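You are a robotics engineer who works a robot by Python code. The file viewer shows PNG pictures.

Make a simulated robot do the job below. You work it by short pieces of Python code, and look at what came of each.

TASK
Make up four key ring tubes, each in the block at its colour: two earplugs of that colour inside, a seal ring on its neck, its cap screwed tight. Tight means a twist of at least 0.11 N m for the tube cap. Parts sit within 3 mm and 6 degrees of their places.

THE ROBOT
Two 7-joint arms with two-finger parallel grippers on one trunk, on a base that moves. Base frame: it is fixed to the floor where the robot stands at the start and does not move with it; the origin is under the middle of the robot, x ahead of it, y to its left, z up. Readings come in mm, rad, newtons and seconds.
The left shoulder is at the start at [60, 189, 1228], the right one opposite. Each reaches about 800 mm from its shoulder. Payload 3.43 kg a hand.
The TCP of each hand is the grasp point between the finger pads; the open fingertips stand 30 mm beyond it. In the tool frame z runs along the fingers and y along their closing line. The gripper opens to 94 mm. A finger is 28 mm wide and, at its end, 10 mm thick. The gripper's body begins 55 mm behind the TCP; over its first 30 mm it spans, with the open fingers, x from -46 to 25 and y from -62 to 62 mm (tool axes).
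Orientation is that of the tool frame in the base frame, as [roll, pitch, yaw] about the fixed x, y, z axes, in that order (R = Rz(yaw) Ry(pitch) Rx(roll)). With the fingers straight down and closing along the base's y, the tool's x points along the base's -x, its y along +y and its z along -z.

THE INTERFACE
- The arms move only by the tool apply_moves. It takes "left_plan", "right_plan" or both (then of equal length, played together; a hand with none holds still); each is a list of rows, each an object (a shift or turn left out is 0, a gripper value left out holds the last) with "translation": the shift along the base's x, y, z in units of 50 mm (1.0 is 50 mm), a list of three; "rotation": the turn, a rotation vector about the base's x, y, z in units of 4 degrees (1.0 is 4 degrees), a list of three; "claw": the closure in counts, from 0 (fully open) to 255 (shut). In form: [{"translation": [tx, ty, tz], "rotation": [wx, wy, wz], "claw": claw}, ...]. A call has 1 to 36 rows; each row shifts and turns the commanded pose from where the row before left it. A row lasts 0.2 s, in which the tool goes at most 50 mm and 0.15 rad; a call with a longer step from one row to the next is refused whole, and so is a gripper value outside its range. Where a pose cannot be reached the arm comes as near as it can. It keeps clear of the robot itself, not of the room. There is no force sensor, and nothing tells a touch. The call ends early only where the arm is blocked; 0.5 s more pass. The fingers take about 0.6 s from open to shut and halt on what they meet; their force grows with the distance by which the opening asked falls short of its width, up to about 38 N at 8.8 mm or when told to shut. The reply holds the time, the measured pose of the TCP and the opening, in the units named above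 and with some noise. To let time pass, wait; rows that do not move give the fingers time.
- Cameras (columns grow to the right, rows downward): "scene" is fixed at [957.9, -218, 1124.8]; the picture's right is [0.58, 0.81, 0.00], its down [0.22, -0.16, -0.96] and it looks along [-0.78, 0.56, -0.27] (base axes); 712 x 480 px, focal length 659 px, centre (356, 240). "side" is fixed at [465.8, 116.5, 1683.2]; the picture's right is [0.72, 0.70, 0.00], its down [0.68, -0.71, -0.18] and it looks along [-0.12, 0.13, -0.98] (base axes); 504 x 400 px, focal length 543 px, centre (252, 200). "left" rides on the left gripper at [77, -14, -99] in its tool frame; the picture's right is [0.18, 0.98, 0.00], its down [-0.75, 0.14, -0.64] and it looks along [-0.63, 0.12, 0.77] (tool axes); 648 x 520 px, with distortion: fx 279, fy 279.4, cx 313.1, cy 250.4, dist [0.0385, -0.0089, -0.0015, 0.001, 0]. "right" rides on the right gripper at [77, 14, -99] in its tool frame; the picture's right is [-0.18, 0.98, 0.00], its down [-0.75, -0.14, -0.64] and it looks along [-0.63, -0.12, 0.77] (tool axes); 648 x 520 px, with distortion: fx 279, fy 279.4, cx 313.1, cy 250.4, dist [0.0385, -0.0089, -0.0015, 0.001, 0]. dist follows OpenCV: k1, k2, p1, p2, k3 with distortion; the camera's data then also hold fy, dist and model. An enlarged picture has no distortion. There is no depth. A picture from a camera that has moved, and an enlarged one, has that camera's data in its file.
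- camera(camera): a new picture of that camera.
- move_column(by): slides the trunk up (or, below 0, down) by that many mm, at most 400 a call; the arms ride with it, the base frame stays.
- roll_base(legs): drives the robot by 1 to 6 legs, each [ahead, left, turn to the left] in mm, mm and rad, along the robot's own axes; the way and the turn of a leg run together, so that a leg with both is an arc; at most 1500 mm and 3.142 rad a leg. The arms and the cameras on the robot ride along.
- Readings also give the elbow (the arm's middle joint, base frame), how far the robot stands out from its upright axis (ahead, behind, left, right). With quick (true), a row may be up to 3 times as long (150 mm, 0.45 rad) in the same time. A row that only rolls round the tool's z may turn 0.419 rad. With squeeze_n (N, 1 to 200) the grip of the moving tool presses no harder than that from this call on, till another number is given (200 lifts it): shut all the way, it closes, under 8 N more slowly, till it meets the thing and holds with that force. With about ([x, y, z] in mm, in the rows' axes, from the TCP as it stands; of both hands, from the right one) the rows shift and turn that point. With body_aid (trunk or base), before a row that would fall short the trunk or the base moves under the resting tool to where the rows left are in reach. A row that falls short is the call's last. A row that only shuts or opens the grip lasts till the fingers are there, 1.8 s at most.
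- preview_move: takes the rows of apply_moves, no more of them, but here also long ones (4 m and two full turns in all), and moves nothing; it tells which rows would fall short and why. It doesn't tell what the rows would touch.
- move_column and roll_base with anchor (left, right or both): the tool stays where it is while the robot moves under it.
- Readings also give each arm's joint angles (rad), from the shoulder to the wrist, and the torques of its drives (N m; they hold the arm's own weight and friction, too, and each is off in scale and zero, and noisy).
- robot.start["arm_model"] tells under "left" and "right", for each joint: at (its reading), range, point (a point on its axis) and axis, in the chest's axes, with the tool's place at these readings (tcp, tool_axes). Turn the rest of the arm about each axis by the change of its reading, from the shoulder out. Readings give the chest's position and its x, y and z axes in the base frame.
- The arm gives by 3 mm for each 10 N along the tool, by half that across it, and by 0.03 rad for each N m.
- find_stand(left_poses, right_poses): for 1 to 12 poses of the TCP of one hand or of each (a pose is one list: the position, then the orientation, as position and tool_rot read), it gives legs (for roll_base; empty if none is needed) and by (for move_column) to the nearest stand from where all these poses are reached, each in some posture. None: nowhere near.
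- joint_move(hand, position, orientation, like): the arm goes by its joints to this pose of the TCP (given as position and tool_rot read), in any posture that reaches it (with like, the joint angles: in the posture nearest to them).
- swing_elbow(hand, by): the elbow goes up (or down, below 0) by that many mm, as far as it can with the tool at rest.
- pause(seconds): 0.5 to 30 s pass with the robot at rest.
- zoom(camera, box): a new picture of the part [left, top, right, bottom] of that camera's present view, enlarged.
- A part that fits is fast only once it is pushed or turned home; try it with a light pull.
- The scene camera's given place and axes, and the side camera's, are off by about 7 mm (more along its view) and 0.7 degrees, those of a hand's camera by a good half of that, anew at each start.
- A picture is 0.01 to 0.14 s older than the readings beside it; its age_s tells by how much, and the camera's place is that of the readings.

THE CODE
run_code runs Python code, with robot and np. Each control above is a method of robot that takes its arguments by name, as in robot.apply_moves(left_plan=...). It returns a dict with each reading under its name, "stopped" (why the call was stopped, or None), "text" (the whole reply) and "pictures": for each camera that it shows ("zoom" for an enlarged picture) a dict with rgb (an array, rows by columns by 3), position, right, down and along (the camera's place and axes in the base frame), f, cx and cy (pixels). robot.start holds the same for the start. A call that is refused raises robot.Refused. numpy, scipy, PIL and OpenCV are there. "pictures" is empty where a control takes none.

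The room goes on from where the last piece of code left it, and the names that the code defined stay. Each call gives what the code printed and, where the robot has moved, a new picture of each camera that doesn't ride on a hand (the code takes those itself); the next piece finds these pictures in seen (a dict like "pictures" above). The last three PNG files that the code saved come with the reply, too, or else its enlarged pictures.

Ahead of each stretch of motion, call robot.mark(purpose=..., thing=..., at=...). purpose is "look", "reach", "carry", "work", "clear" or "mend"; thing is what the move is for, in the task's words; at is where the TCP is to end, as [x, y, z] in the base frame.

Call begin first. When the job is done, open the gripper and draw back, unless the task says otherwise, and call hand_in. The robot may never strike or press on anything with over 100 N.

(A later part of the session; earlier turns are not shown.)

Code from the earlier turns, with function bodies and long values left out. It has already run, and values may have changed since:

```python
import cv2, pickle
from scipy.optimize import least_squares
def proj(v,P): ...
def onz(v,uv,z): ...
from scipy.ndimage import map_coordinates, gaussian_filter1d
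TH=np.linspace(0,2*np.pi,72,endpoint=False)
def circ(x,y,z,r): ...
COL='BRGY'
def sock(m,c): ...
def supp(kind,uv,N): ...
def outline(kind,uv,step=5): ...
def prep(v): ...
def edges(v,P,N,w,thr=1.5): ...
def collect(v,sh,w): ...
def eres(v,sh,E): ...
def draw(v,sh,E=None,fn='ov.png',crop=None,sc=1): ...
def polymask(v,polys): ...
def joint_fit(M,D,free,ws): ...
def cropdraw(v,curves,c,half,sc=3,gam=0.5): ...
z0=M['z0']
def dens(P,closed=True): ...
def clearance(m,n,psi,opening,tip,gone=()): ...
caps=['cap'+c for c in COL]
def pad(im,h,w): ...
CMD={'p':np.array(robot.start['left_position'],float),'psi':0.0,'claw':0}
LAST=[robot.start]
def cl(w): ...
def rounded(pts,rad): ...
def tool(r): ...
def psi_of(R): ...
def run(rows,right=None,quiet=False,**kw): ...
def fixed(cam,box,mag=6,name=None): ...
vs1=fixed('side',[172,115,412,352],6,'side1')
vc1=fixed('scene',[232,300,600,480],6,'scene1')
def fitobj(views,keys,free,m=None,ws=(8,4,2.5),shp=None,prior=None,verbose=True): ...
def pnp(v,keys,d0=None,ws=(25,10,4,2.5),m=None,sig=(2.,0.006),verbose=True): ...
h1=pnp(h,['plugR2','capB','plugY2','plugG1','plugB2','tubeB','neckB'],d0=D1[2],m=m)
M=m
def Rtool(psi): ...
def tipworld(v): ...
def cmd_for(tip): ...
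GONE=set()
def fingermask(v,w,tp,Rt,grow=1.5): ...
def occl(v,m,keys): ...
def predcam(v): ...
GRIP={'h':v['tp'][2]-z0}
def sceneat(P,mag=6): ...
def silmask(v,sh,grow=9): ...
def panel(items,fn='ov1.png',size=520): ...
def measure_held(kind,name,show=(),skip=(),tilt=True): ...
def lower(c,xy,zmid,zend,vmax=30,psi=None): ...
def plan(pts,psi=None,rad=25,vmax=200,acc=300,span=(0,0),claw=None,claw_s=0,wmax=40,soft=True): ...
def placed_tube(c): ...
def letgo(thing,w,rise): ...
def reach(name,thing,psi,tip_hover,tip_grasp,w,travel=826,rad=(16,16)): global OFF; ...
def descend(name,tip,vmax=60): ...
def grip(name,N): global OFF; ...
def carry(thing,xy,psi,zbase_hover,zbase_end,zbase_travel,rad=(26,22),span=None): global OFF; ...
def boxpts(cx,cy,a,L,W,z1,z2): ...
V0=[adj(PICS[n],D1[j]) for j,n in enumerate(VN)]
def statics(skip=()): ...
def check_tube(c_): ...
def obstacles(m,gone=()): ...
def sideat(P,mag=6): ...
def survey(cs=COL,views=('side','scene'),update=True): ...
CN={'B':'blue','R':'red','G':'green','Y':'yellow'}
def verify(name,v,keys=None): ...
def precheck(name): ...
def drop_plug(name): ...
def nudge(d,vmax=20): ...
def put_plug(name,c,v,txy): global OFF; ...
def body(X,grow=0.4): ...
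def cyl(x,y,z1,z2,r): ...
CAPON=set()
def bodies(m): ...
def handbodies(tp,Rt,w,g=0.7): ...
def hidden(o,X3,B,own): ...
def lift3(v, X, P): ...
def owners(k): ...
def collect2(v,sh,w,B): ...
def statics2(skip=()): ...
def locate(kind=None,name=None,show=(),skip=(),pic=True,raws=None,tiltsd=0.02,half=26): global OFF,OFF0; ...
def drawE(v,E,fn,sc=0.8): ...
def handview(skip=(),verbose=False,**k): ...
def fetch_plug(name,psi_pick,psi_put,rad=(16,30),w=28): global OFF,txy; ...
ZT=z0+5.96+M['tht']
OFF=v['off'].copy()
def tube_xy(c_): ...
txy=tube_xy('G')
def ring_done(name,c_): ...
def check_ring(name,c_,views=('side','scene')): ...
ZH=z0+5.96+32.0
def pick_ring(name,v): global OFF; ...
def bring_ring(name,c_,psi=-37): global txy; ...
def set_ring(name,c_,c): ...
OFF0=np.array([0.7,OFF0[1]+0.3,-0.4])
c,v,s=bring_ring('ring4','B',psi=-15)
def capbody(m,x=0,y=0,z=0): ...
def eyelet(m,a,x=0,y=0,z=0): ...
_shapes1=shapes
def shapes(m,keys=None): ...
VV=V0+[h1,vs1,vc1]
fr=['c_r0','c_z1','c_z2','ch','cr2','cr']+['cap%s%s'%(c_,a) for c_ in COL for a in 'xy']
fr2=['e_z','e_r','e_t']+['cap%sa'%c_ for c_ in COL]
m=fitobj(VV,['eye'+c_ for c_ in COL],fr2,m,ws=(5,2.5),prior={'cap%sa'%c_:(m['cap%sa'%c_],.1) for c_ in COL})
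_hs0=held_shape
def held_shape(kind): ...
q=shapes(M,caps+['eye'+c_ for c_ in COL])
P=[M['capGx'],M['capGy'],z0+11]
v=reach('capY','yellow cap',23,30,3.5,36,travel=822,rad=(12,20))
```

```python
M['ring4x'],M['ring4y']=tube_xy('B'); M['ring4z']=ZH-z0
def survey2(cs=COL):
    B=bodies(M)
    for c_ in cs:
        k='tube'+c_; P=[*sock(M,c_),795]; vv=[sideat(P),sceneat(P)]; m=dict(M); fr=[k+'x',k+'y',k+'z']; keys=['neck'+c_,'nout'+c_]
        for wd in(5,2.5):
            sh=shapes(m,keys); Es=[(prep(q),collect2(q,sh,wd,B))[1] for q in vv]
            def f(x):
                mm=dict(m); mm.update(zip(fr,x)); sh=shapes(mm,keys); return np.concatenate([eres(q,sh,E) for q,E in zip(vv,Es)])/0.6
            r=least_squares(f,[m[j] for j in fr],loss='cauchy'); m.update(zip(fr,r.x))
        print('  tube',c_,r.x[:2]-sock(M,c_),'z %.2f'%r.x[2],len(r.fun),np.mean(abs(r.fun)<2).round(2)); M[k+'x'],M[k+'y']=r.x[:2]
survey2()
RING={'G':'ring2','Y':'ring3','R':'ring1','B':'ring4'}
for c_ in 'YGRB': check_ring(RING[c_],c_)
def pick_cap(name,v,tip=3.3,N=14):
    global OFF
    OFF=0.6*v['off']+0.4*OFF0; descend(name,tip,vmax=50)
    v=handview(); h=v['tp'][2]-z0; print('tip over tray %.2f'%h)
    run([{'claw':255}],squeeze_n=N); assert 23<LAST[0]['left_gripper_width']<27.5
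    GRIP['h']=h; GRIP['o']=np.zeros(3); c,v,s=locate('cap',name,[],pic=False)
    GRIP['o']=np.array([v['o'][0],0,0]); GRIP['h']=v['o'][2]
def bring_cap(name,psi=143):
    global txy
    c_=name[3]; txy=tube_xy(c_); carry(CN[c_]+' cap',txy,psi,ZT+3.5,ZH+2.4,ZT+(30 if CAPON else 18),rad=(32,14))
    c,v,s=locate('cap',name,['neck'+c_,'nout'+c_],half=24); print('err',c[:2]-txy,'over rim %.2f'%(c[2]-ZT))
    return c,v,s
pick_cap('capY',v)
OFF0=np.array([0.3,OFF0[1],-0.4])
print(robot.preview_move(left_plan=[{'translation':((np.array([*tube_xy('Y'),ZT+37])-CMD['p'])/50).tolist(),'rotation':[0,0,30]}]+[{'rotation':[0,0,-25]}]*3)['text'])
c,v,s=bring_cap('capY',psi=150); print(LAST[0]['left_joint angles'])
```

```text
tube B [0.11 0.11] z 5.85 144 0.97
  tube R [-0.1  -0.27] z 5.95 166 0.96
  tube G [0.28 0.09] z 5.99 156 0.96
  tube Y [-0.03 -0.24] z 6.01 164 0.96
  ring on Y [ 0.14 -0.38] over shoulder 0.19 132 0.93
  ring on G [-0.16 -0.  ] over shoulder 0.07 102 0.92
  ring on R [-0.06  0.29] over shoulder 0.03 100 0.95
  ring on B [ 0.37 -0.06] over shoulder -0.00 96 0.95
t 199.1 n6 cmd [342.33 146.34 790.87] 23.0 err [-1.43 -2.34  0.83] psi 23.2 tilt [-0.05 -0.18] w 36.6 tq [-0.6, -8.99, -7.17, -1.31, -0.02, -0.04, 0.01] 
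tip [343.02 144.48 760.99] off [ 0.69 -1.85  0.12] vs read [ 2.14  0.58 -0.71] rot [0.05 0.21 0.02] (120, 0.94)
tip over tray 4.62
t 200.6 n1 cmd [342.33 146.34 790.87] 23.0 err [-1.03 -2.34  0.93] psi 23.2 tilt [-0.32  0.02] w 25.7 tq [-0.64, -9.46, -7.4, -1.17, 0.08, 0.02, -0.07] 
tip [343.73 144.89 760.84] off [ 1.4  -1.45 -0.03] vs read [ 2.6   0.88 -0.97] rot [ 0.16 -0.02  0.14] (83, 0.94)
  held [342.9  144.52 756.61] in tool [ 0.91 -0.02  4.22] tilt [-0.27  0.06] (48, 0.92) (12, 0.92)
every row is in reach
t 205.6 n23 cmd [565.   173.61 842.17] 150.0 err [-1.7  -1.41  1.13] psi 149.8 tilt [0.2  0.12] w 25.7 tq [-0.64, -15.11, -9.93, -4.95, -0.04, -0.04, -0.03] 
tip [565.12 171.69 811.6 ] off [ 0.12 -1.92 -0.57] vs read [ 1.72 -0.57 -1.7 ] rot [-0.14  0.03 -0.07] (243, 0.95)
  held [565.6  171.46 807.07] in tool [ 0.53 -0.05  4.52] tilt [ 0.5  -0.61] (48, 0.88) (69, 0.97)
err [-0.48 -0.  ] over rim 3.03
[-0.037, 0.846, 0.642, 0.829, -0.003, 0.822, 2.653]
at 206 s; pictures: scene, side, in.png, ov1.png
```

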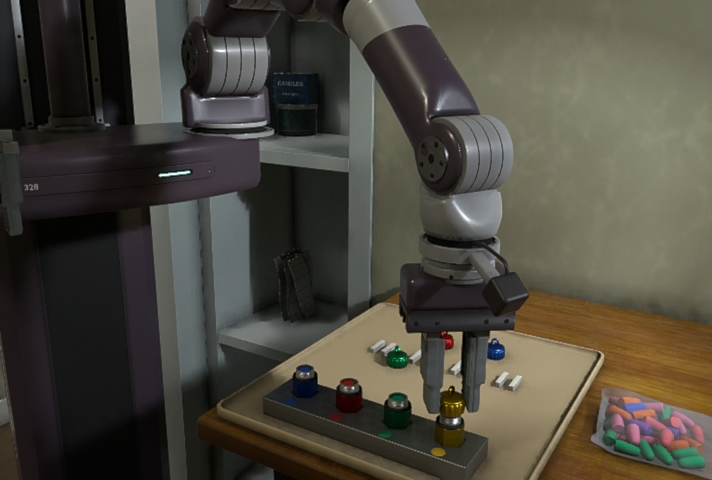

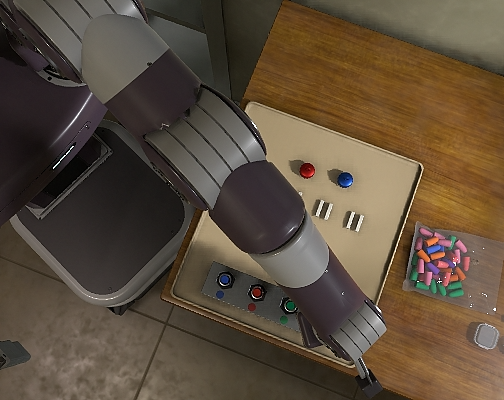

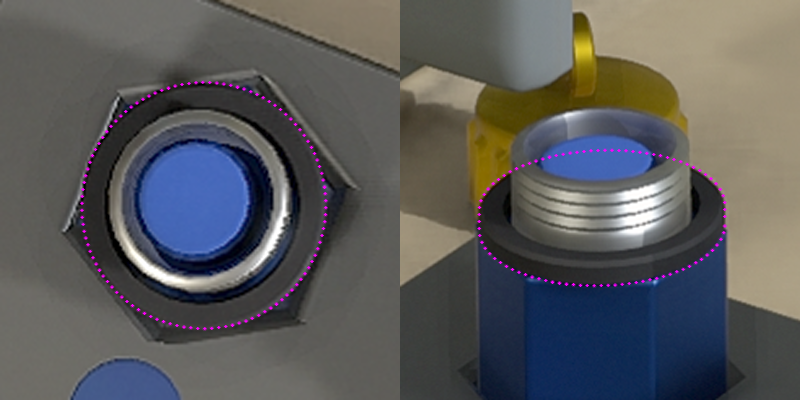

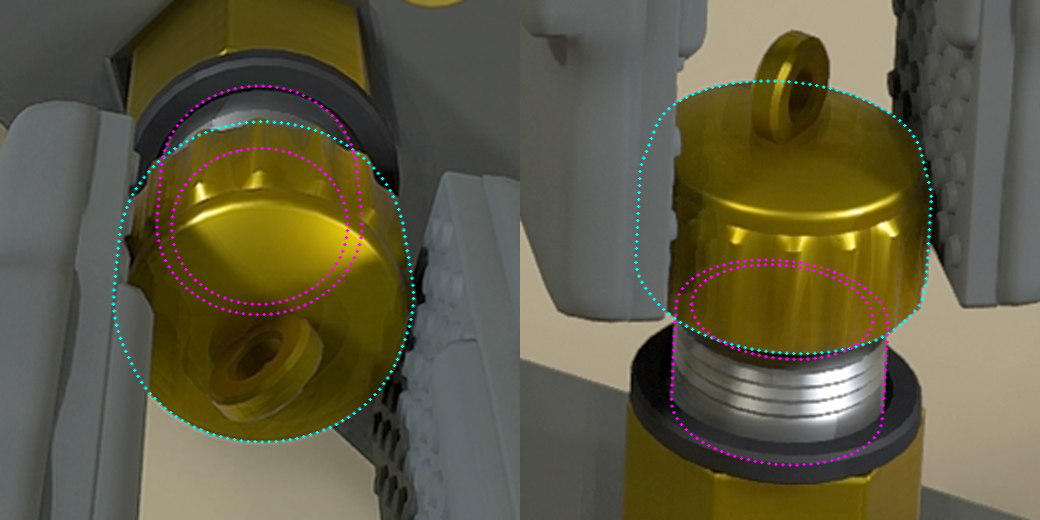

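```python
lower(c,c[:2]+0.8*(txy-c[:2]),ZT+1.0,ZT-4.0,vmax=20)
c,v,s=locate('cap','capY',['neckY','noutY'],half=24); print('err',c[:2]-txy,'over rim %.2f'%(c[2]-ZT))
```

```text
t 206.4 n4 cmd [565.39 173.61 835.13] 150.0 err [-0.19 -2.91  3.47] psi 149.6 tilt [-0.1   0.17] w 25.7 tq [-0.19, -12.97, -8.59, -3.94, -0.08, -0.52, 0.0] 
tip [565.61 171.45 806.46] off [ 0.22 -2.16  1.33] vs read [ 0.46  0.66 -2.14] rot [-0.18 -0.05 -0.07] (219, 0.93)
  held [566.21 171.21 802.06] in tool [ 0.63 -0.1   4.4 ] tilt [ 0.75 -1.03] (49, 0.88) (70, 0.96)
err [ 0.12 -0.26] over rim -1.98
at 206 s; pictures: scene, side, ov1.png
```

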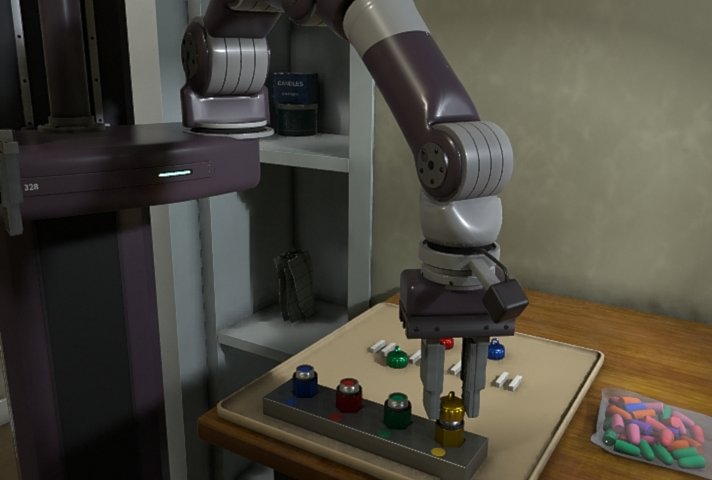

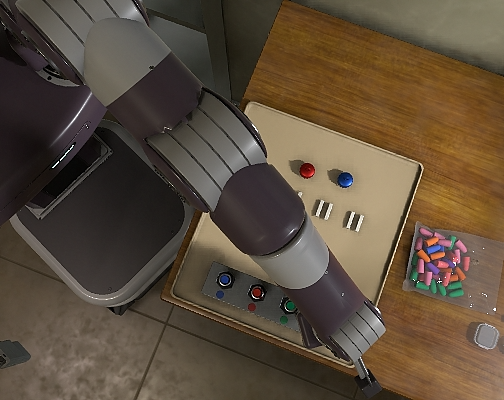

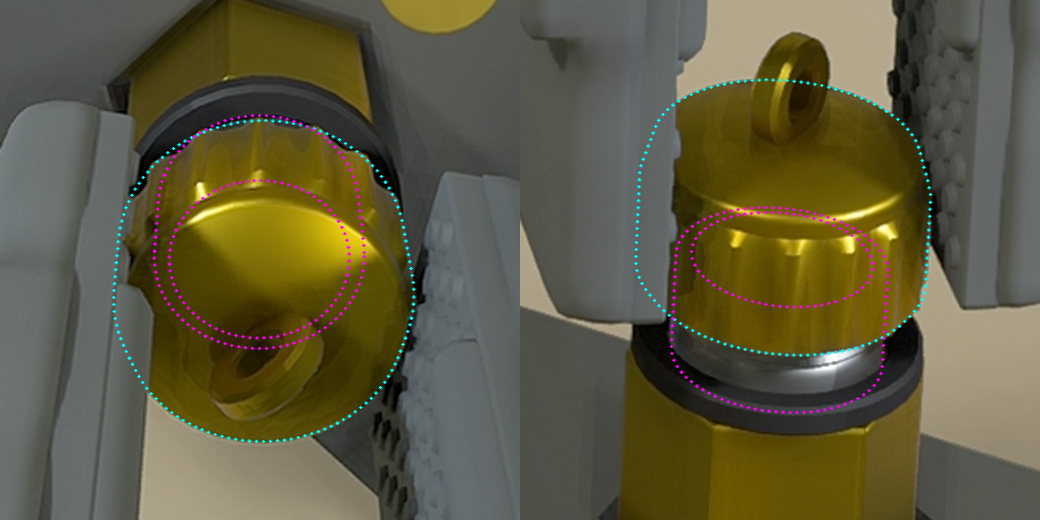

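```python
def turn(deg,dz,dxy=(0,0),step=8.4,ease=True,ecc=None):
    n=int(np.ceil(abs(deg)/step))+(1 if ease else 0); w=np.ones(n)
    if ease and n>2: w[0]=w[-1]=0.5
    w/=w.sum(); rows=[]; psi=CMD['psi']; o=np.array([GRIP['o'][0] if ecc is None else ecc,0,0])
    for f in w:
        d=-(Rtool(psi-deg*f)@o-Rtool(psi)@o)+np.array([dxy[0],dxy[1],dz])*f; psi-=deg*f
        rows.append({'translation':(d/50).tolist(),'rotation':[0,0,-deg*f/4]})
    return run(rows)
def capstate(c_,views=('scene',),a0=None,z0_=None,fn=None):
    # cap height and eyelet heading on the tube's axis, from the fixed cameras
    k='cap'+c_; m=dict(M); m[k+'x'],m[k+'y']=tube_xy(c_); m[k+'z']=z0_-z0; m[k+'a']=a0; P=[*tube_xy(c_),z0_+8]
    vv=[sideat(P) if n=='side' else sceneat(P) for n in views]; p,R=tool(LAST[0]); B=handbodies(CMD['p']-[0,0,30]+OFF,Rtool(CMD['psi']),LAST[0]['left_gripper_width'],1.2)
    fr=[k+'x',k+'y',k+'z',k+'a']; x0=np.array([m[j] for j in fr]); keys=[k,'eye'+c_]
    for wd in(10,6,3):
        sh=shapes(m,keys); Es=[(prep(q),collect2(q,sh,wd,B))[1] for q in vv]
        def f(x):
            mm=dict(m); mm.update(zip(fr,x)); sh=shapes(mm,keys); return np.r_[np.concatenate([eres(q,sh,E) for q,E in zip(vv,Es)])/max(.7,wd/5),(x-x0)/[.5,.5,3,.3]]
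        r=least_squares(f,[m[j] for j in fr],loss='cauchy'); m.update(zip(fr,r.x))
    print('  cap',c_,r.x[:2]-tube_xy(c_),'over rim %.2f'%(r.x[2]+z0-ZT),'eye %.1f'%np.degrees(r.x[3]),len(r.fun),np.mean(abs(r.fun)<1.7).round(2))
    if fn: panel([(q,shapes(m,keys),P,24) for q in vv],fn=fn,size=440)
    return m
robot.mark(purpose='work',thing='yellow cap',at=(CMD['p']+[0,0,-2]).tolist())
GRIP['o']=np.array([v['o'][0],0,0]); GRIP['h']=v['o'][2]
turn(90,-0.6)
c,v,s=locate('cap','capY',['neckY','noutY'],half=24); print('err',c[:2]-txy,'over rim %.2f'%(c[2]-ZT))
```

```text
t 209.3 n12 cmd [566.25 173.84 834.53] 60.0 err [-1.05 -1.94  2.07] psi 59.9 tilt [-0.2   0.18] w 25.7 tq [-0.75, -11.97, -7.82, -3.46, 0.18, -0.23, -0.07] 
tip [566.42 172.23 805.88] off [ 0.17 -1.61  1.34] vs read [ 1.32  0.23 -0.72] rot [ 0.14  0.33 -0.02] (831, 0.95)
  held [565.97 171.44 801.69] in tool [ 0.9  -0.04  4.19] tilt [0.21 0.25] (48, 0.96) (28, 0.89)
err [-0.12 -0.02] over rim -2.35
at 209 s; pictures: scene, side, ov1.png
```

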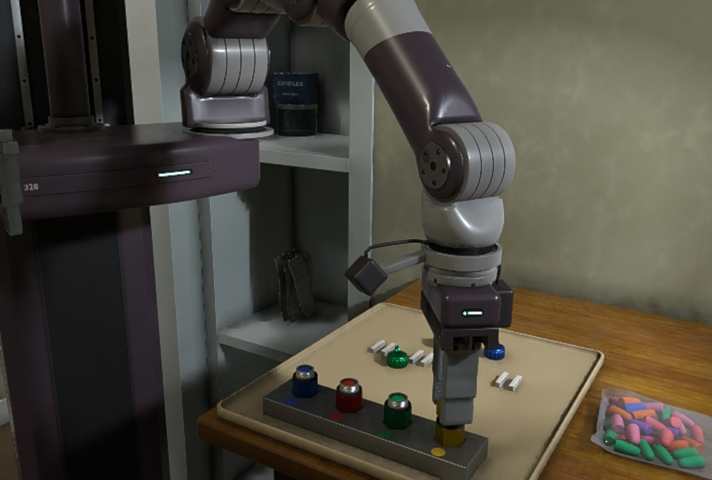

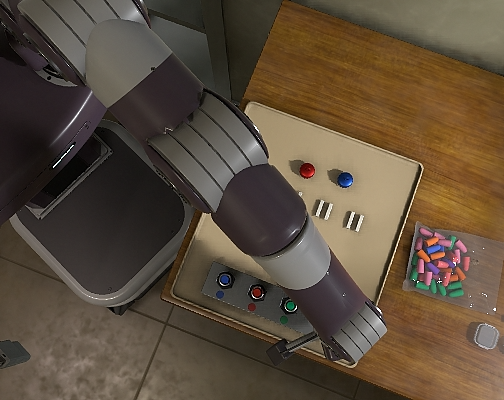

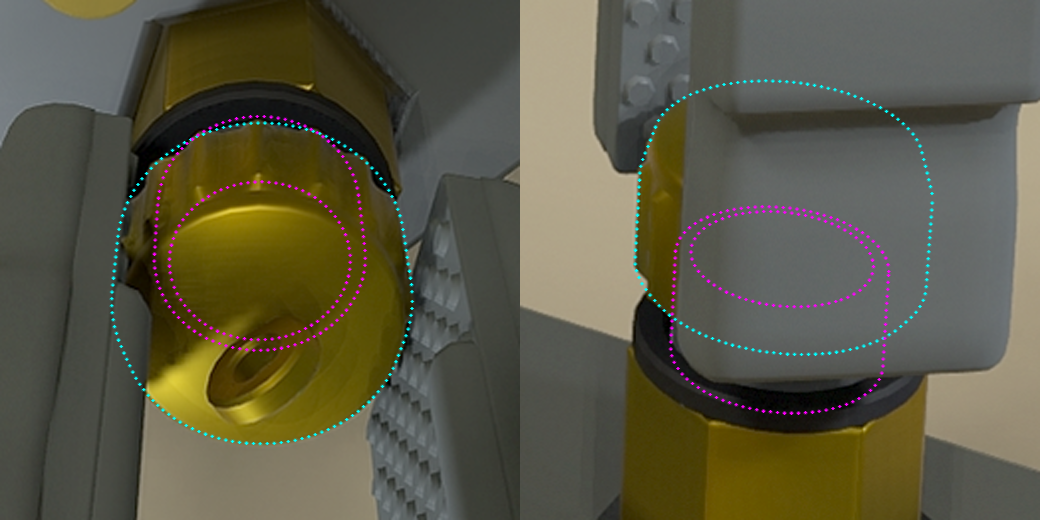

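```python
GRIP['o']=np.array([0.75,0,0])
turn(97,-0.2)
c,v,s=locate('cap','capY',['neckY','noutY'],half=24); print('err',c[:2]-txy,'over rim %.2f'%(c[2]-ZT))
```

```text
t 212.1 n13 cmd [566.47 172.74 834.33] -37.0 err [-1.57 -2.74  1.17] psi -37.0 tilt [-0.17  0.25] w 25.7 tq [-1.93, -12.92, -8.35, -3.64, 0.3, -0.35, -0.02] 
tip [566.78 171.05 805.23] off [ 0.31 -1.69  0.9 ] vs read [ 1.97  0.92 -0.27] rot [0.18 0.05 0.15] (630, 0.91)
  held [566.06 171.59 801.23] in tool [ 0.89 -0.01  4.01] tilt [ 0.32 -0.35] (45, 0.78) (60, 0.95)
err [-0.03  0.12] over rim -2.81
at 212 s; pictures: scene, side, ov1.png
```

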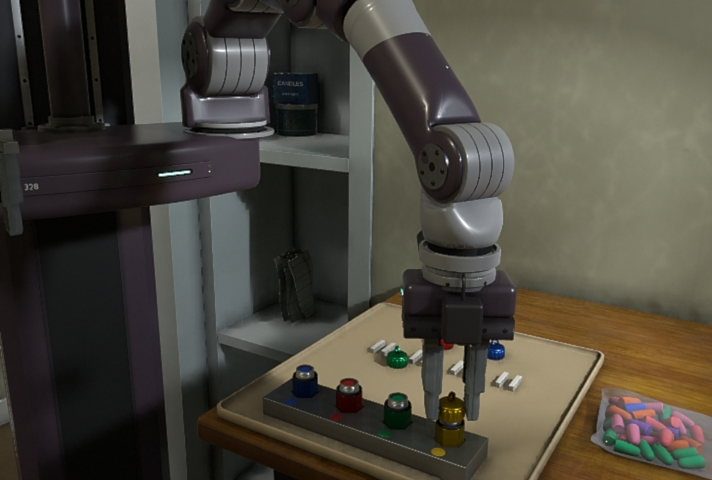

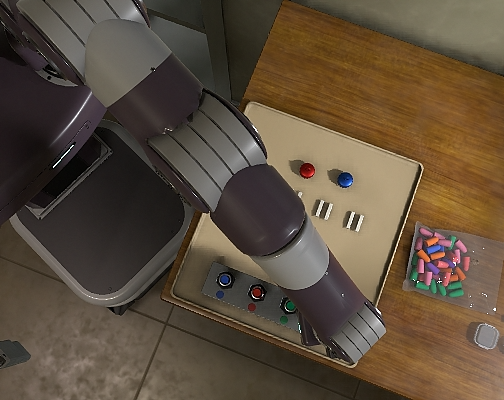

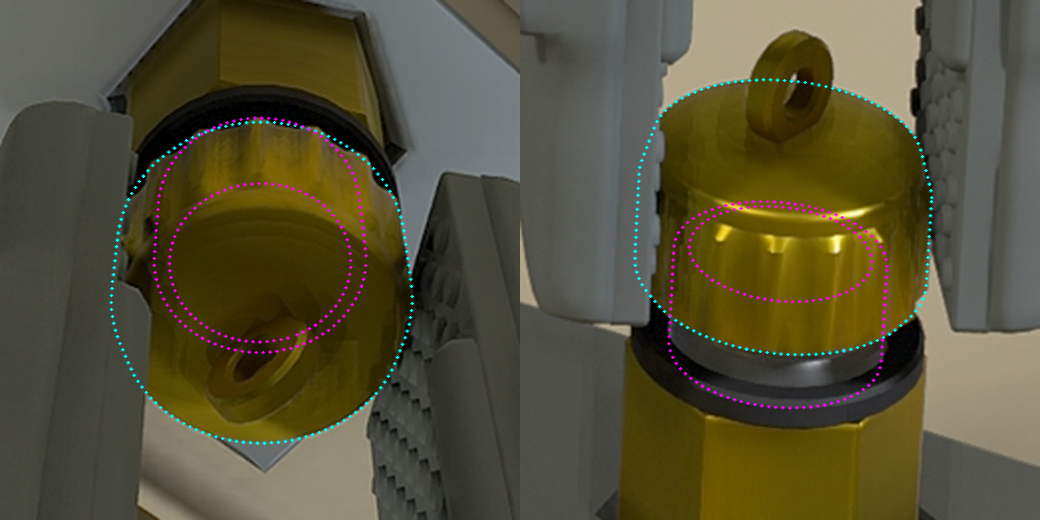

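```python
GRIP['o']=np.array([0.85,0,0])
def tq7(): return LAST[0]['left_joint torques'][6]
for d in (68,32,30):
    turn(d,-d/360*1.6)
    if abs(tq7())>0.17: break
c,v,s=locate('cap','capY',['neckY','noutY'],half=24); print('err',c[:2]-txy,'over rim %.2f'%(c[2]-ZT),LAST[0]['left_joint angles'])
```

```text
t 214.4 n10 cmd [565.57 172.43 834.03] -105.0 err [-0.97 -1.93  3.07] psi -104.8 tilt [-0.12 -0.09] w 25.7 tq [-1.33, -13.49, -7.94, -2.98, -0.01, -0.17, 0.02] 
t 215.9 n5 cmd [565.17 172.67 833.89] -137.0 err [-1.07 -1.87  3.01] psi -137.2 tilt [0.02 0.06] w 25.7 tq [-0.88, -13.3, -7.73, -2.92, 0.06, -0.13, -0.02] 
t 217.1 n5 cmd [564.96 173.06 833.76] -167.0 err [-2.46 -3.36  2.84] psi -166.7 tilt [0.08 0.17] w 25.7 tq [-1.7, -13.33, -7.69, -2.69, 0.1, -0.08, -0.01] 
tip [565.03 171.35 804.63] off [ 0.06 -1.72  0.87] vs read [ 2.49  1.56 -1.97] rot [ 0.08 -0.25  0.47] (485, 0.94)
  held [566.06 171.69 800.81] in tool [ 1.07 -0.09  3.82] tilt [-0.29 -0.12] (42, 0.98) (42, 1.0)
err [-0.03  0.23] over rim -3.23 [-0.038, 0.874, 0.618, 0.841, -0.005, 0.806, -2.866]
at 217 s; pictures: scene, side, ov1.png
```

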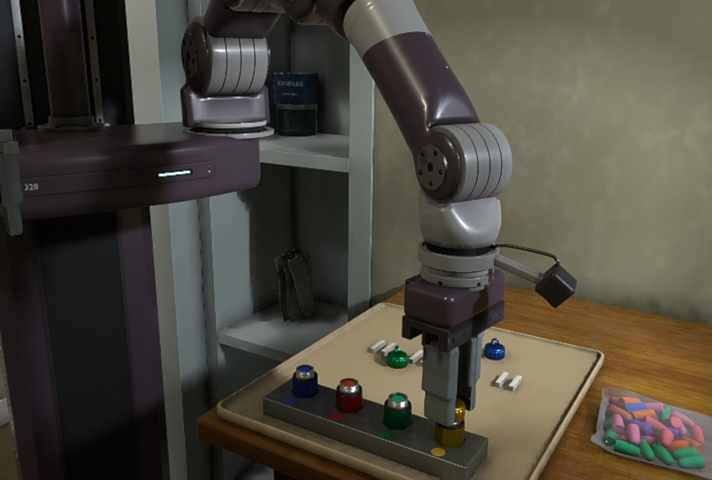

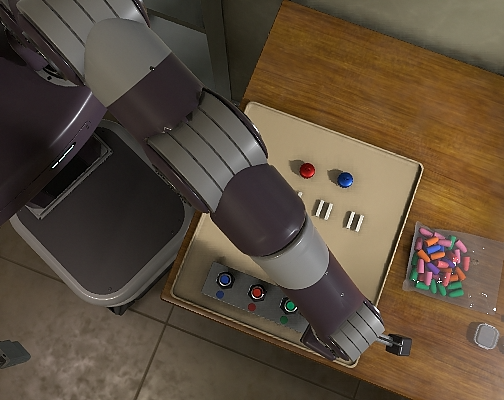

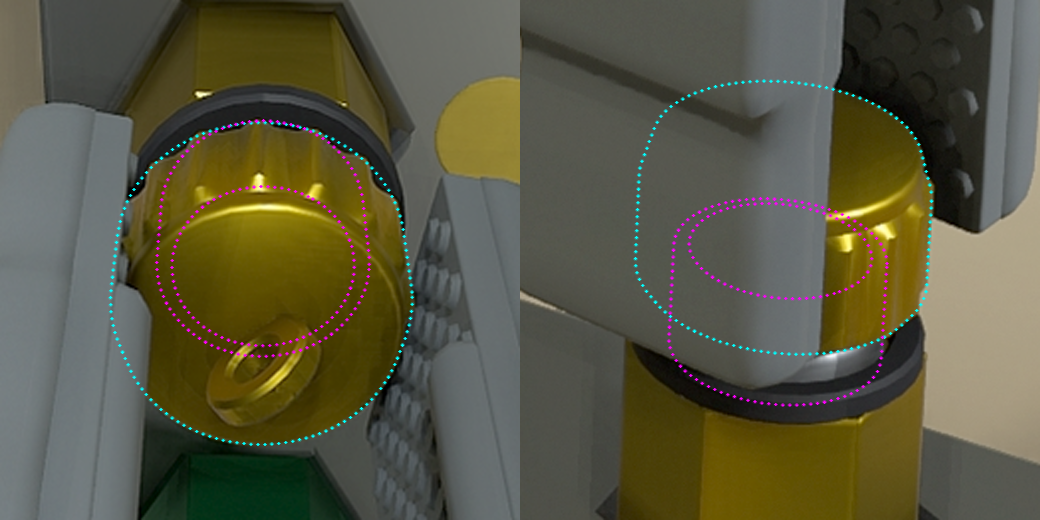

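```python
def eyeyaw(views,c,B):
    best=[]; t=np.arange(48)*np.pi/24
    for a in np.radians(np.arange(0,180,1.0)):
        e=np.array([np.cos(a),np.sin(a),0]); n=np.array([-e[1],e[0],0]); C=np.cos(t)[:,None]*e+np.sin(t)[:,None]*[0,0,1.]; T=-np.sin(t)[:,None]*e+np.cos(t)[:,None]*[0,0,1.]; sc=0
        for v in views:
            if 'gx' not in v:
                L=cv2.GaussianBlur(np.log(v['rgb'].astype(np.float32).sum(2)+30),(0,0),1.3); v['gx']=cv2.Sobel(L,cv2.CV_32F,1,0); v['gy']=cv2.Sobel(L,cv2.CV_32F,0,1)
            sg=np.sign(n@(v['position']-c)); X=[];TT=[]
            for r,s_ in((M['e_r']-.15,1),(M['e_r']-.15,-1),(2.6,1)):
                X.append(c+[0,0,M['e_z']]+r*C+s_*sg*(M['e_t']-.15)*n); TT.append(T)
            X=np.vstack(X); TT=np.vstack(TT); u=proj(v,X); d=proj(v,X+0.1*TT)-u; d/=np.linalg.norm(d,axis=1)[:,None]+1e-9
            g=abs(map_coordinates(v['gx'],[u[:,1]-.5,u[:,0]-.5],order=1)*d[:,1]-map_coordinates(v['gy'],[u[:,1]-.5,u[:,0]-.5],order=1)*d[:,0])
            sc+=np.sum(np.sqrt(g)*~hidden(v['position'],X,B,()))
        best.append(sc)
    best=gaussian_filter1d(np.array(best),1.5,mode='wrap'); return float(best.argmax()),round(float(best.max()/np.median(best)),2)
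def blockcheck():
    s=fixed('scene',[270,388,460,468],4); m=fitobj([s],['dot'+q for q in COL],['bx','by','byaw'],ws=(25,8,3),prior={'byaw':(M['byaw'],.2)},verbose=False)
    d=np.array([m['bx']-M['bx'],m['by']-M['by'],np.degrees(m['byaw']-M['byaw'])]); return d,m['_q']
EYE={}
def capnow(name,pic=False,**k):
    c_=name[3]; c,v,s=locate('cap',name,[],half=24,pic=False,**k)
    hb=handbodies(v['tp'],v['Rt'],LAST[0]['left_gripper_width']); a,q=eyeyaw([v],c,hb); rel=(a-CMD['psi'])%180
    d,bq=blockcheck()
    print('  CAP err',c[:2]-tube_xy(c_),'over rim %.2f'%(c[2]-ZT),'eye %.0f rel %.0f (q %.2f)'%(a,rel,q),'tq7',tq7(),'block',d,bq)
    if pic: sh={'hb':('hull',capbody(M,*c)),'he':('hull',eyelet(M,np.radians(a),*c))}; panel([(v,sh,c+[0,0,8],22),(s,sh,c+[0,0,8],22)],size=440)
    EYE['rel']=rel; EYE['blk']=d
    return c,v,s
def roll(deg,step=20,first=None,last=None):
    # pure roll rows; small shifts ride on the slow first and last rows
    sg=np.sign(deg); D=abs(deg); e=min(7.5,D/2); n=int(np.ceil((D-2*e)/step-1e-9)); rows=[]
    for i,d in enumerate([e]+[(D-2*e)/max(n,1)]*n+[e]): rows.append({'rotation':[0,0,float(sg*d/4)]})
    if first is not None: rows[0]['translation']=(np.array(first,float)/50).tolist()
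    if last is not None: rows[-1]['translation']=(np.array(last,float)/50).tolist()
    return rows
c,v,s=capnow('capY',raws=v['raws'])
def regrip(name,c,v,psi_to,N=14):
    global OFF
    c_=name[3]; robot.mark(purpose='work',thing=CN[c_]+' cap',at=CMD['p'].tolist())
    free=np.array([OFF0[0],OFF0[1],-0.4]); want=np.array([*tube_xy(c_),c[2]+3.6])+[0,0,30]-free
    run([{'claw':cl(34)}]+roll(psi_to-CMD['psi'],21,first=want-CMD['p']),squeeze_n=N)
    run([{'claw':255}],squeeze_n=N); GRIP['h']=3.6; GRIP['o']=np.zeros(3); OFF0[2]=-0.4
    c,v,s=capnow(name,pic=True); GRIP['o']=np.array([v['o'][0],0,0]); GRIP['h']=v['o'][2]
    return c,v,s
c,v,s=regrip('capY',c,v,160)
```

```text
tip [565.02 171.36 804.6 ] off [ 0.06 -1.71  0.84] vs read [ 2.48  1.57 -2.  ] rot [ 0.08 -0.24  0.47] (484, 0.93)
  held [566.03 171.69 800.81] in tool [ 1.04 -0.09  3.8 ] tilt [-0.2  -0.06] (46, 0.85) (42, 1.0)
  CAP err [-0.06  0.22] over rim -3.24 eye 143 rel 130 (q 1.29) tq7 -0.01 block [ 0.24 -0.22  0.03] [(94, 1.0)]
t 221.5 n18 cmd [565.92 173.2  834.81] 160.0 err [ 0.18 -2.5   0.09] psi 160.0 tilt [-0.27 -0.24] w 33.6 tq [-0.78, -15.43, -10.06, -4.61, -0.01, -0.04, 0.02] 
t 222.8 n1 cmd [565.92 173.2  834.81] 160.0 err [ 0.08 -2.4   0.19] psi 160.1 tilt [ 0.11 -0.2 ] w 25.9 tq [-0.01, -15.14, -10.12, -4.7, -0.08, -0.06, -0.07] 
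tip [566.67 171.05 803.54] off [ 0.74 -2.15 -1.27] vs read [ 0.61  0.35 -1.46] rot [-0.39  0.06  0.12] (186, 0.97)
  held [566.24 171.25 800.98] in tool [-0.47 -0.06  2.56] tilt [ 0.22 -0.62] (46, 0.85) (47, 0.91)
  CAP err [ 0.15 -0.22] over rim -3.07 eye 143 rel 163 (q 1.32) tq7 -0.07 block [ 0.25 -0.22  0.03] [(99, 1.0)]
at 223 s; pictures: scene, side, ov1.png
```

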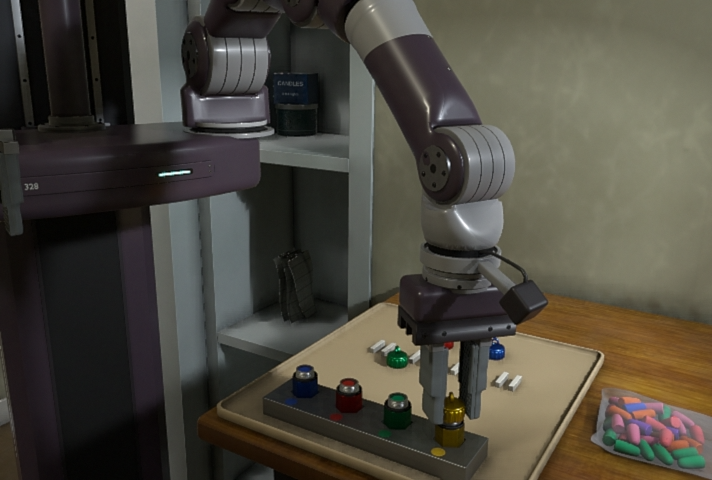

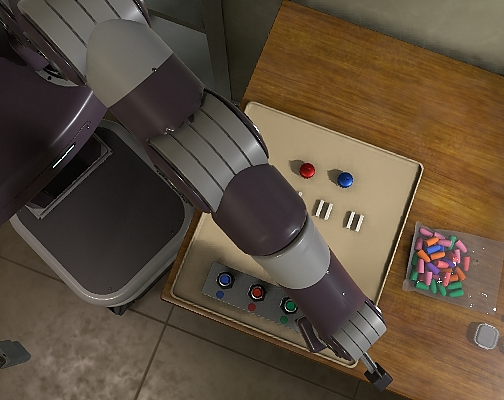

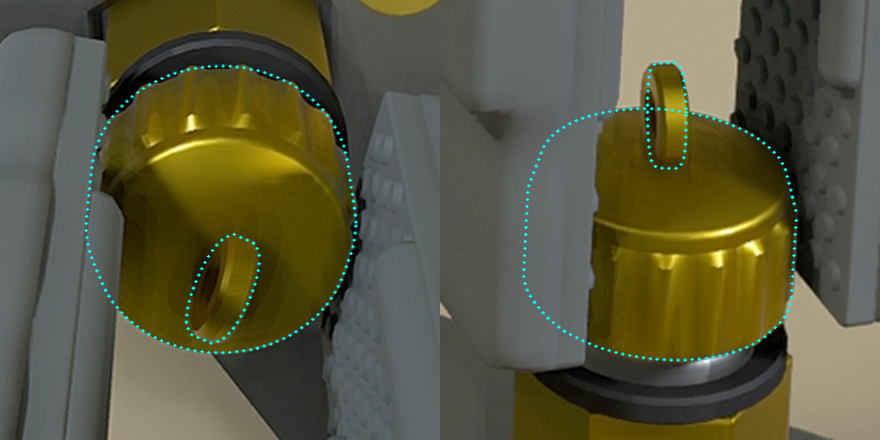

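```python
BLK0=EYE['blk'].copy()
def stroke(name,steps,pitch=1.5):
    rel0=EYE['rel']; c_=name[3]
    for d in steps:
        o=GRIP['o']; sh=-(Rtool(CMD['psi']-d)@o-Rtool(CMD['psi'])@o)+[0,0,-d/360*pitch]
        run(roll(-d,14,first=sh/2,last=sh/2))
        c,v,s=capnow(name); slip=(EYE['rel']-rel0+90)%180-90
        if abs(tq7())>0.15 or slip>8 or abs(EYE['blk'][2]-BLK0[2])>0.5:
            print('STOP slip',slip); return c,v,s,True
    return c,v,s,False
c,v,s,hit=stroke('capY',[55,55,55,54,54,54])
c,v,s=capnow('capY',pic=True,raws=v['raws'])
```

```text
t 224.3 n5 cmd [565.6  172.91 834.58] 105.0 err [-0.5  -2.51 -0.88] psi 105.1 tilt [0.03 0.25] w 25.8 tq [-1.07, -15.3, -9.38, -3.81, 0.24, 0.09, 0.05] 
tip [565.59 170.84 803.78] off [-0.01 -2.06 -0.8 ] vs read [0.47 0.31 0.08] rot [-0.12  0.14 -0.04] (792, 0.96)
  held [565.46 171.36 801.2 ] in tool [-0.53 -0.01  2.58] tilt [-0.01 -0.3 ] (46, 0.76) (52, 0.96)
  CAP err [-0.63 -0.11] over rim -2.85 eye 95 rel 170 (q 1.27) tq7 0.05 block [ 0.26 -0.23  0.03] [(97, 1.0)]
t 225.7 n5 cmd [565.17 173.   834.35] 50.0 err [-1.37 -1.8   1.05] psi 49.8 tilt [ 0.03 -0.02] w 25.8 tq [-0.7, -15.2, -9.86, -4.04, 0.02, 0.09, 0.01] 
tip [565.24 171.66 803.72] off [ 0.06 -1.34 -0.63] vs read [ 1.42  0.47 -1.68] rot [ 0.06  0.14 -0.14] (723, 0.95)
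  held [565.57 172.36 800.78] in tool [-0.75  0.19  2.93] tilt [0.37 0.04] (51, 0.86) (0, 0)
  CAP err [-0.52  0.89] over rim -3.26 eye 36 rel 166 (q 1.56) tq7 0.01 block [ 0.22 -0.25  0.05] [(93, 1.0)]
t 227.2 n5 cmd [565.   173.4  834.12] -5.0 err [-1.9  -2.6   0.78] psi -5.1 tilt [0.19 0.25] w 25.8 tq [-1.18, -14.68, -8.96, -3.67, 0.18, 0.22, 0.0] 
tip [564.32 171.93 803.82] off [-0.69 -1.47 -0.29] vs read [ 1.11  1.   -1.08] rot [ 0.47  0.11 -0.2 ] (481, 0.95)
  held [564.86 171.99 801.4 ] in tool [-0.54  0.08  2.42] tilt [-1.16 -0.5 ] (46, 0.63) (43, 0.91)
  CAP err [-1.23  0.52] over rim -2.64 eye 162 rel 167 (q 1.45) tq7 0.0 block [ 0.22 -0.24  0.03] [(95, 1.0)]
t 228.8 n5 cmd [565.23 173.77 833.89] -59.0 err [-0.83 -1.17  0.91] psi -58.9 tilt [ 0.03 -0.12] w 25.6 tq [-0.69, -14.66, -9.39, -4.13, 0.27, 0.24, -0.02] 
tip [565.21 172.31 804.06] off [-0.02 -1.46  0.17] vs read [ 0.8  -0.23 -0.74] rot [-0.08 -0.19 -0.05] (652, 0.89)
  held [565.42 171.95 801.45] in tool [-0.41 -0.01  2.61] tilt [-0.74 -0.21] (39, 0.74) (64, 0.86)
  CAP err [-0.67  0.49] over rim -2.59 eye 105 rel 164 (q 1.41) tq7 -0.02 block [ 0.25 -0.27  0.04] [(93, 1.0)]
t 230.2 n5 cmd [565.66 173.8  833.67] -113.0 err [-1.26 -3.4   0.33] psi -113.1 tilt [-0.26  0.36] w 25.6 tq [-0.95, -15.07, -10.44, -4.9, 0.06, -0.23, -0.02] 
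tip [566.03 172.18 803.68] off [ 0.37 -1.62  0.01] vs read [ 1.77  1.59 -0.32] rot [-0.28 -0.07 -0.14] (145, 0.75)
  held [565.61 171.45 800.88] in tool [-0.82 -0.11  2.8 ] tilt [-0.18  0.46] (23, 0.7) (32, 0.91)
  CAP err [-0.47 -0.01] over rim -3.16 eye 52 rel 165 (q 1.34) tq7 -0.02 block [ 0.21 -0.25  0.02] [(91, 1.0)]
t 231.7 n5 cmd [565.94 173.47 833.44] -167.0 err [-1.44 -3.07  0.46] psi -166.8 tilt [-0.1   0.19] w 25.6 tq [-1.71, -15.05, -10.32, -4.99, 0.24, -0.24, 0.01] 
tip [566.15 171.93 803.54] off [ 0.22 -1.54  0.1 ] vs read [ 1.71  1.43 -0.36] rot [-0.01 -0.11  0.05] (472, 0.93)
  held [565.67 171.82 800.83] in tool [-0.5   0.    2.71] tilt [-0.12  0.1 ] (40, 0.78) (43, 0.95)
  CAP err [-0.42  0.35] over rim -3.21 eye 1 rel 168 (q 1.41) tq7 0.01 block [ 0.21 -0.29  0.03] [(94, 1.0)]
tip [566.14 171.9  803.49] off [ 0.2  -1.57  0.04] vs read [ 1.69  1.4  -0.41] rot [-0.01 -0.08  0.04] (472, 0.92)
  held [565.68 171.8  800.84] in tool [-0.48 -0.02  2.65] tilt [-0.1   0.12] (41, 0.73) (43, 0.95)
  CAP err [-0.41  0.34] over rim -3.20 eye 1 rel 168 (q 1.42) tq7 0.01 block [ 0.21 -0.28  0.02] [(95, 1.0)]
at 232 s; pictures: scene, side, ov1.png
```

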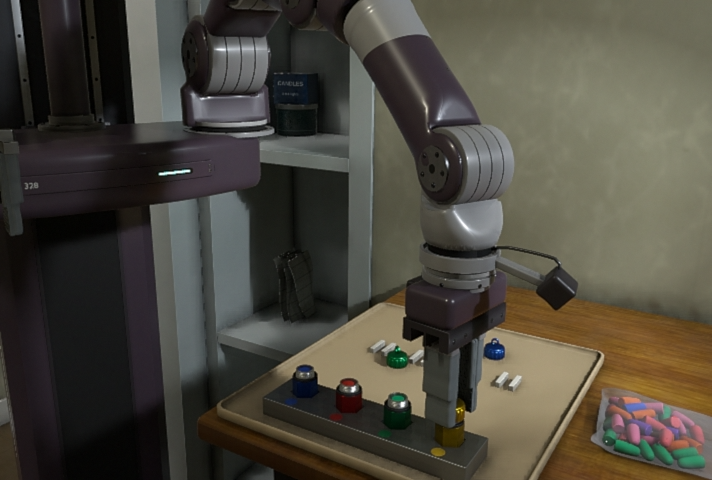

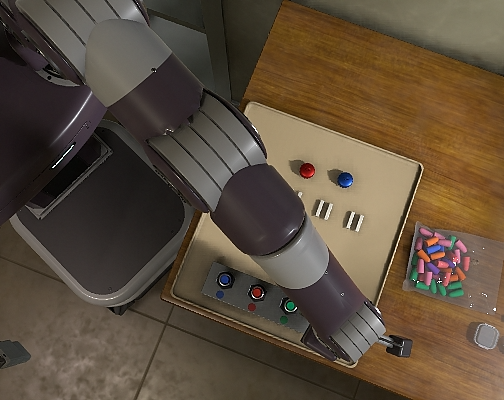

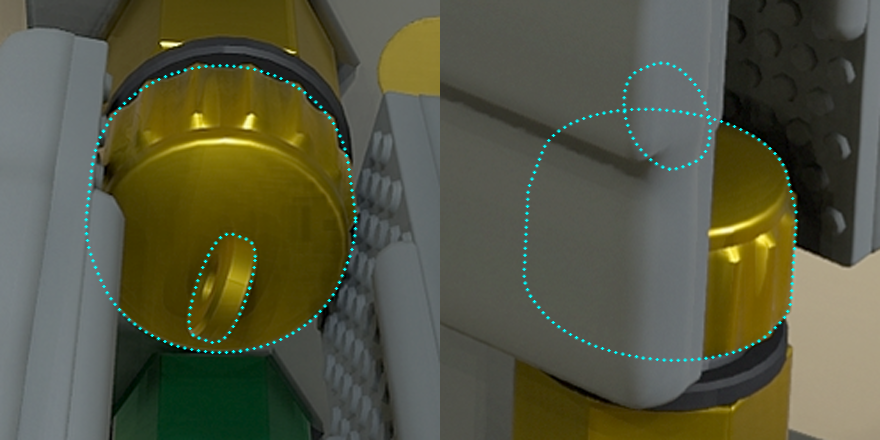

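```python
def tubelift(c_,v,s,c,fn=None):
    k='tube'+c_; n=RING[c_]; B=dict(v['B']); B['held']=body(cyl(c[0],c[1],c[2],c[2]+13.3,13.3)); keys=['top'+c_,n]; best=[]
    def mk(x):
        m=dict(M); m[k+'x']+=x[0]; m[k+'y']+=x[1]; m[k+'z']+=x[2]; m[k+'a']+=x[3]; m[n+'x']+=x[4]; m[n+'y']+=x[5]; m[n+'z']+=x[2]; return m
    for zi in(0,1.2,2.4,3.6):
        x=np.array([0,0,zi,0,0,0.])
        for wd in(7,4,2.5):
            sh=shapes(mk(x),keys); Bm={**B,**{q:b for q,b in bodies(mk(x)).items() if q in(k,n,'nk'+c_)}}; Es=[collect2(q,sh,wd,Bm) for q in(v,s)]
            f=lambda x: np.r_[np.concatenate([eres(q,shapes(mk(x),keys),E) for q,E in zip((v,s),Es)])/max(.7,wd/5),x[[0,1,4,5]]/.5,x[3]/.05]
            r=least_squares(f,x,loss='cauchy',max_nfev=12); x=r.x
        best.append((int(np.sum(abs(r.fun)<1.3)),x))
    n_,x=max(best,key=lambda b:b[0]); gap=c[2]-(z0+M[n+'z']+x[2]+M['rh'])
    print('  tube lift %.2f'%x[2],'shift',x[:2],'turn %.1f'%np.degrees(x[3]),'gap cap-ring %.2f'%gap,[(b[0],round(b[1][2],1)) for b in best])
    if fn: sh={**shapes(mk(x),keys),'hb':('hull',capbody(M,*c))}; panel([(v,sh,c+[0,0,-3],22),(s,sh,c+[0,0,-3],22)],fn=fn,size=480)
    return x[2],gap
tubelift('Y',v,s,c,'ov1.png')
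```

```text
tube lift 1.40 shift [0. 0.] turn 0.0 gap cap-ring 2.52 [(66, np.float64(1.4)), (59, np.float64(1.4)), (65, np.float64(1.4)), (63, np.float64(1.4))]
at 232 s; pictures: ov1.png
```

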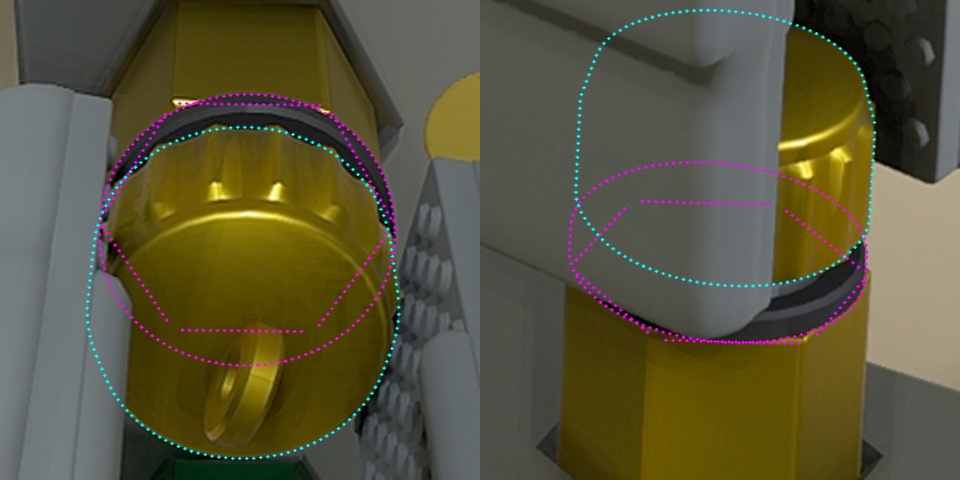

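```python
c[2]-=1.4
c,v,s=regrip('capY',c,v,160); tubelift('Y',v,s,c)
c,v,s,hit=stroke('capY',[66,66,65,65,65],pitch=2.6)
tubelift('Y',v,s,c,'ov1.png')
```

```text
t 236.1 n18 cmd [565.94 173.02 833.44] 160.0 err [-1.84 -2.22  0.36] psi 160.1 tilt [-0.08 -0.07] w 33.6 tq [-1.04, -15.07, -9.68, -4.38, -0.03, -0.12, -0.07] 
t 237.4 n1 cmd [565.94 173.02 833.44] 160.0 err [-1.94 -2.12  0.16] psi 160.1 tilt [-0.19 -0.03] w 25.8 tq [-1.55, -15.41, -9.32, -3.58, 0.14, 0.15, -0.01] 
tip [565.95 171.67 803.48] off [ 0.01 -1.35  0.04] vs read [ 2.05  0.79 -0.12] rot [-0.18  0.19  0.04] (170, 0.66)
  held [566.31 171.56 799.9 ] in tool [ 0.38 -0.03  3.58] tilt [0.2 0.3] (41, 0.85) (55, 0.98)
  CAP err [0.22 0.1 ] over rim -4.15 eye 179 rel 19 (q 1.37) tq7 -0.01 block [ 0.21 -0.3   0.03] [(91, 1.0)]
  tube lift 0.48 shift [0. 0.] turn -0.0 gap cap-ring 2.50 [(90, np.float64(0.5)), (86, np.float64(0.5)), (52, np.float64(4.2)), (52, np.float64(3.2))]
t 239.2 n6 cmd [566.27 173.27 832.96] 94.0 err [-1.37 -2.37  0.74] psi 93.8 tilt [-0.17  0.28] w 25.7 tq [-0.91, -14.12, -9.25, -4.53, 0.09, -0.29, 0.0] 
tip [566.01 171.64 803.07] off [-0.26 -1.63  0.11] vs read [ 1.2   0.6  -0.63] rot [-0.14  0.33 -0.16] (750, 0.96)
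  held [565.99 171.47 799.2 ] in tool [0.16 0.   3.88] tilt [ 0.25 -0.79] (45, 0.98) (50, 0.98)
  CAP err [-0.09  0.01] over rim -4.85 eye 109 rel 15 (q 1.32) tq7 0.0 block [ 0.23 -0.31  0.01] [(96, 1.0)]
t 241.0 n6 cmd [566.63 173.07 832.48] 28.0 err [-1.73 -2.27  1.02] psi 28.4 tilt [0.   0.24] w 25.7 tq [-0.9, -15.15, -9.35, -4.1, 0.15, 0.04, 0.02] 
tip [566.19 171.6  802.93] off [-0.44 -1.47  0.45] vs read [ 1.29  0.67 -0.57] rot [ 0.4  -0.02  0.36] (568, 0.91)
  held [565.96 171.52 799.03] in tool [0.25 0.02 3.91] tilt [ 0.21 -0.4 ] (44, 0.82) (27, 0.96)
  CAP err [-0.13  0.06] over rim -5.02 eye 52 rel 24 (q 1.64) tq7 0.02 block [ 0.22 -0.3   0.  ] [(98, 1.0)]
t 242.8 n6 cmd [566.6  172.66 832.02] -37.0 err [-1.8  -2.76  1.58] psi -36.9 tilt [0.04 0.15] w 25.6 tq [-0.29, -15.44, -9.45, -4.35, -0.06, -0.29, -0.06] 
tip [566.85 170.7  802.28] off [ 0.25 -1.96  0.26] vs read [ 2.03  0.72 -1.32] rot [0.08 0.02 0.04] (614, 0.93)
  held [566.36 171.07 798.76] in tool [ 0.6  -0.01  3.52] tilt [ 0.94 -1.14] (45, 0.84) (63, 0.95)
  CAP err [ 0.28 -0.4 ] over rim -5.28 eye 161 rel 18 (q 1.55) tq7 -0.06 block [ 0.23 -0.33  0.01] [(96, 1.0)]
t 244.5 n6 cmd [566.22 172.52 831.55] -102.0 err [-1.82 -1.92  1.65] psi -102.2 tilt [-0.09  0.02] w 25.6 tq [-1.75, -14.49, -8.88, -4.28, 0.34, -0.24, -0.1] 
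tip [566.13 171.19 801.98] off [-0.09 -1.33  0.44] vs read [ 1.77  0.58 -1.22] rot [-0.17 -0.45 -0.26] (291, 0.95)
  held [566.17 171.36 798.31] in tool [ 0.18 -0.02  3.67] tilt [-0.63 -0.39] (49, 0.78) (39, 0.95)
  CAP err [ 0.08 -0.1 ] over rim -5.73 eye 100 rel 22 (q 1.67) tq7 -0.1 block [ 0.23 -0.33  0.01] [(94, 1.0)]
t 246.1 n6 cmd [565.93 172.8  831.08] -167.0 err [-0.33 -1.6   2.12] psi -166.9 tilt [-0.13 -0.18] w 25.6 tq [-0.65, -14.72, -9.9, -5.06, 0.04, -0.56, -0.08] 
tip [565.98 171.45 801.61] off [ 0.05 -1.35  0.53] vs read [ 0.45  0.35 -1.59] rot [-0.31 -0.11  0.1 ] (469, 0.93)
  held [566.42 171.59 798.1 ] in tool [ 0.46 -0.05  3.51] tilt [0.54 0.  ] (43, 0.86) (45, 1.0)
  CAP err [0.33 0.12] over rim -5.94 eye 24 rel 11 (q 2.06) tq7 -0.08 block [ 0.26 -0.33 -0.01] [(94, 1.0)]
  tube lift -0.22 shift [0. 0.] turn -0.0 gap cap-ring 1.41 [(66, np.float64(-0.2)), (68, np.float64(-0.2)), (12, np.float64(2.7)), (8, np.float64(3.8))]
at 246 s; pictures: scene, side, ov1.png
```

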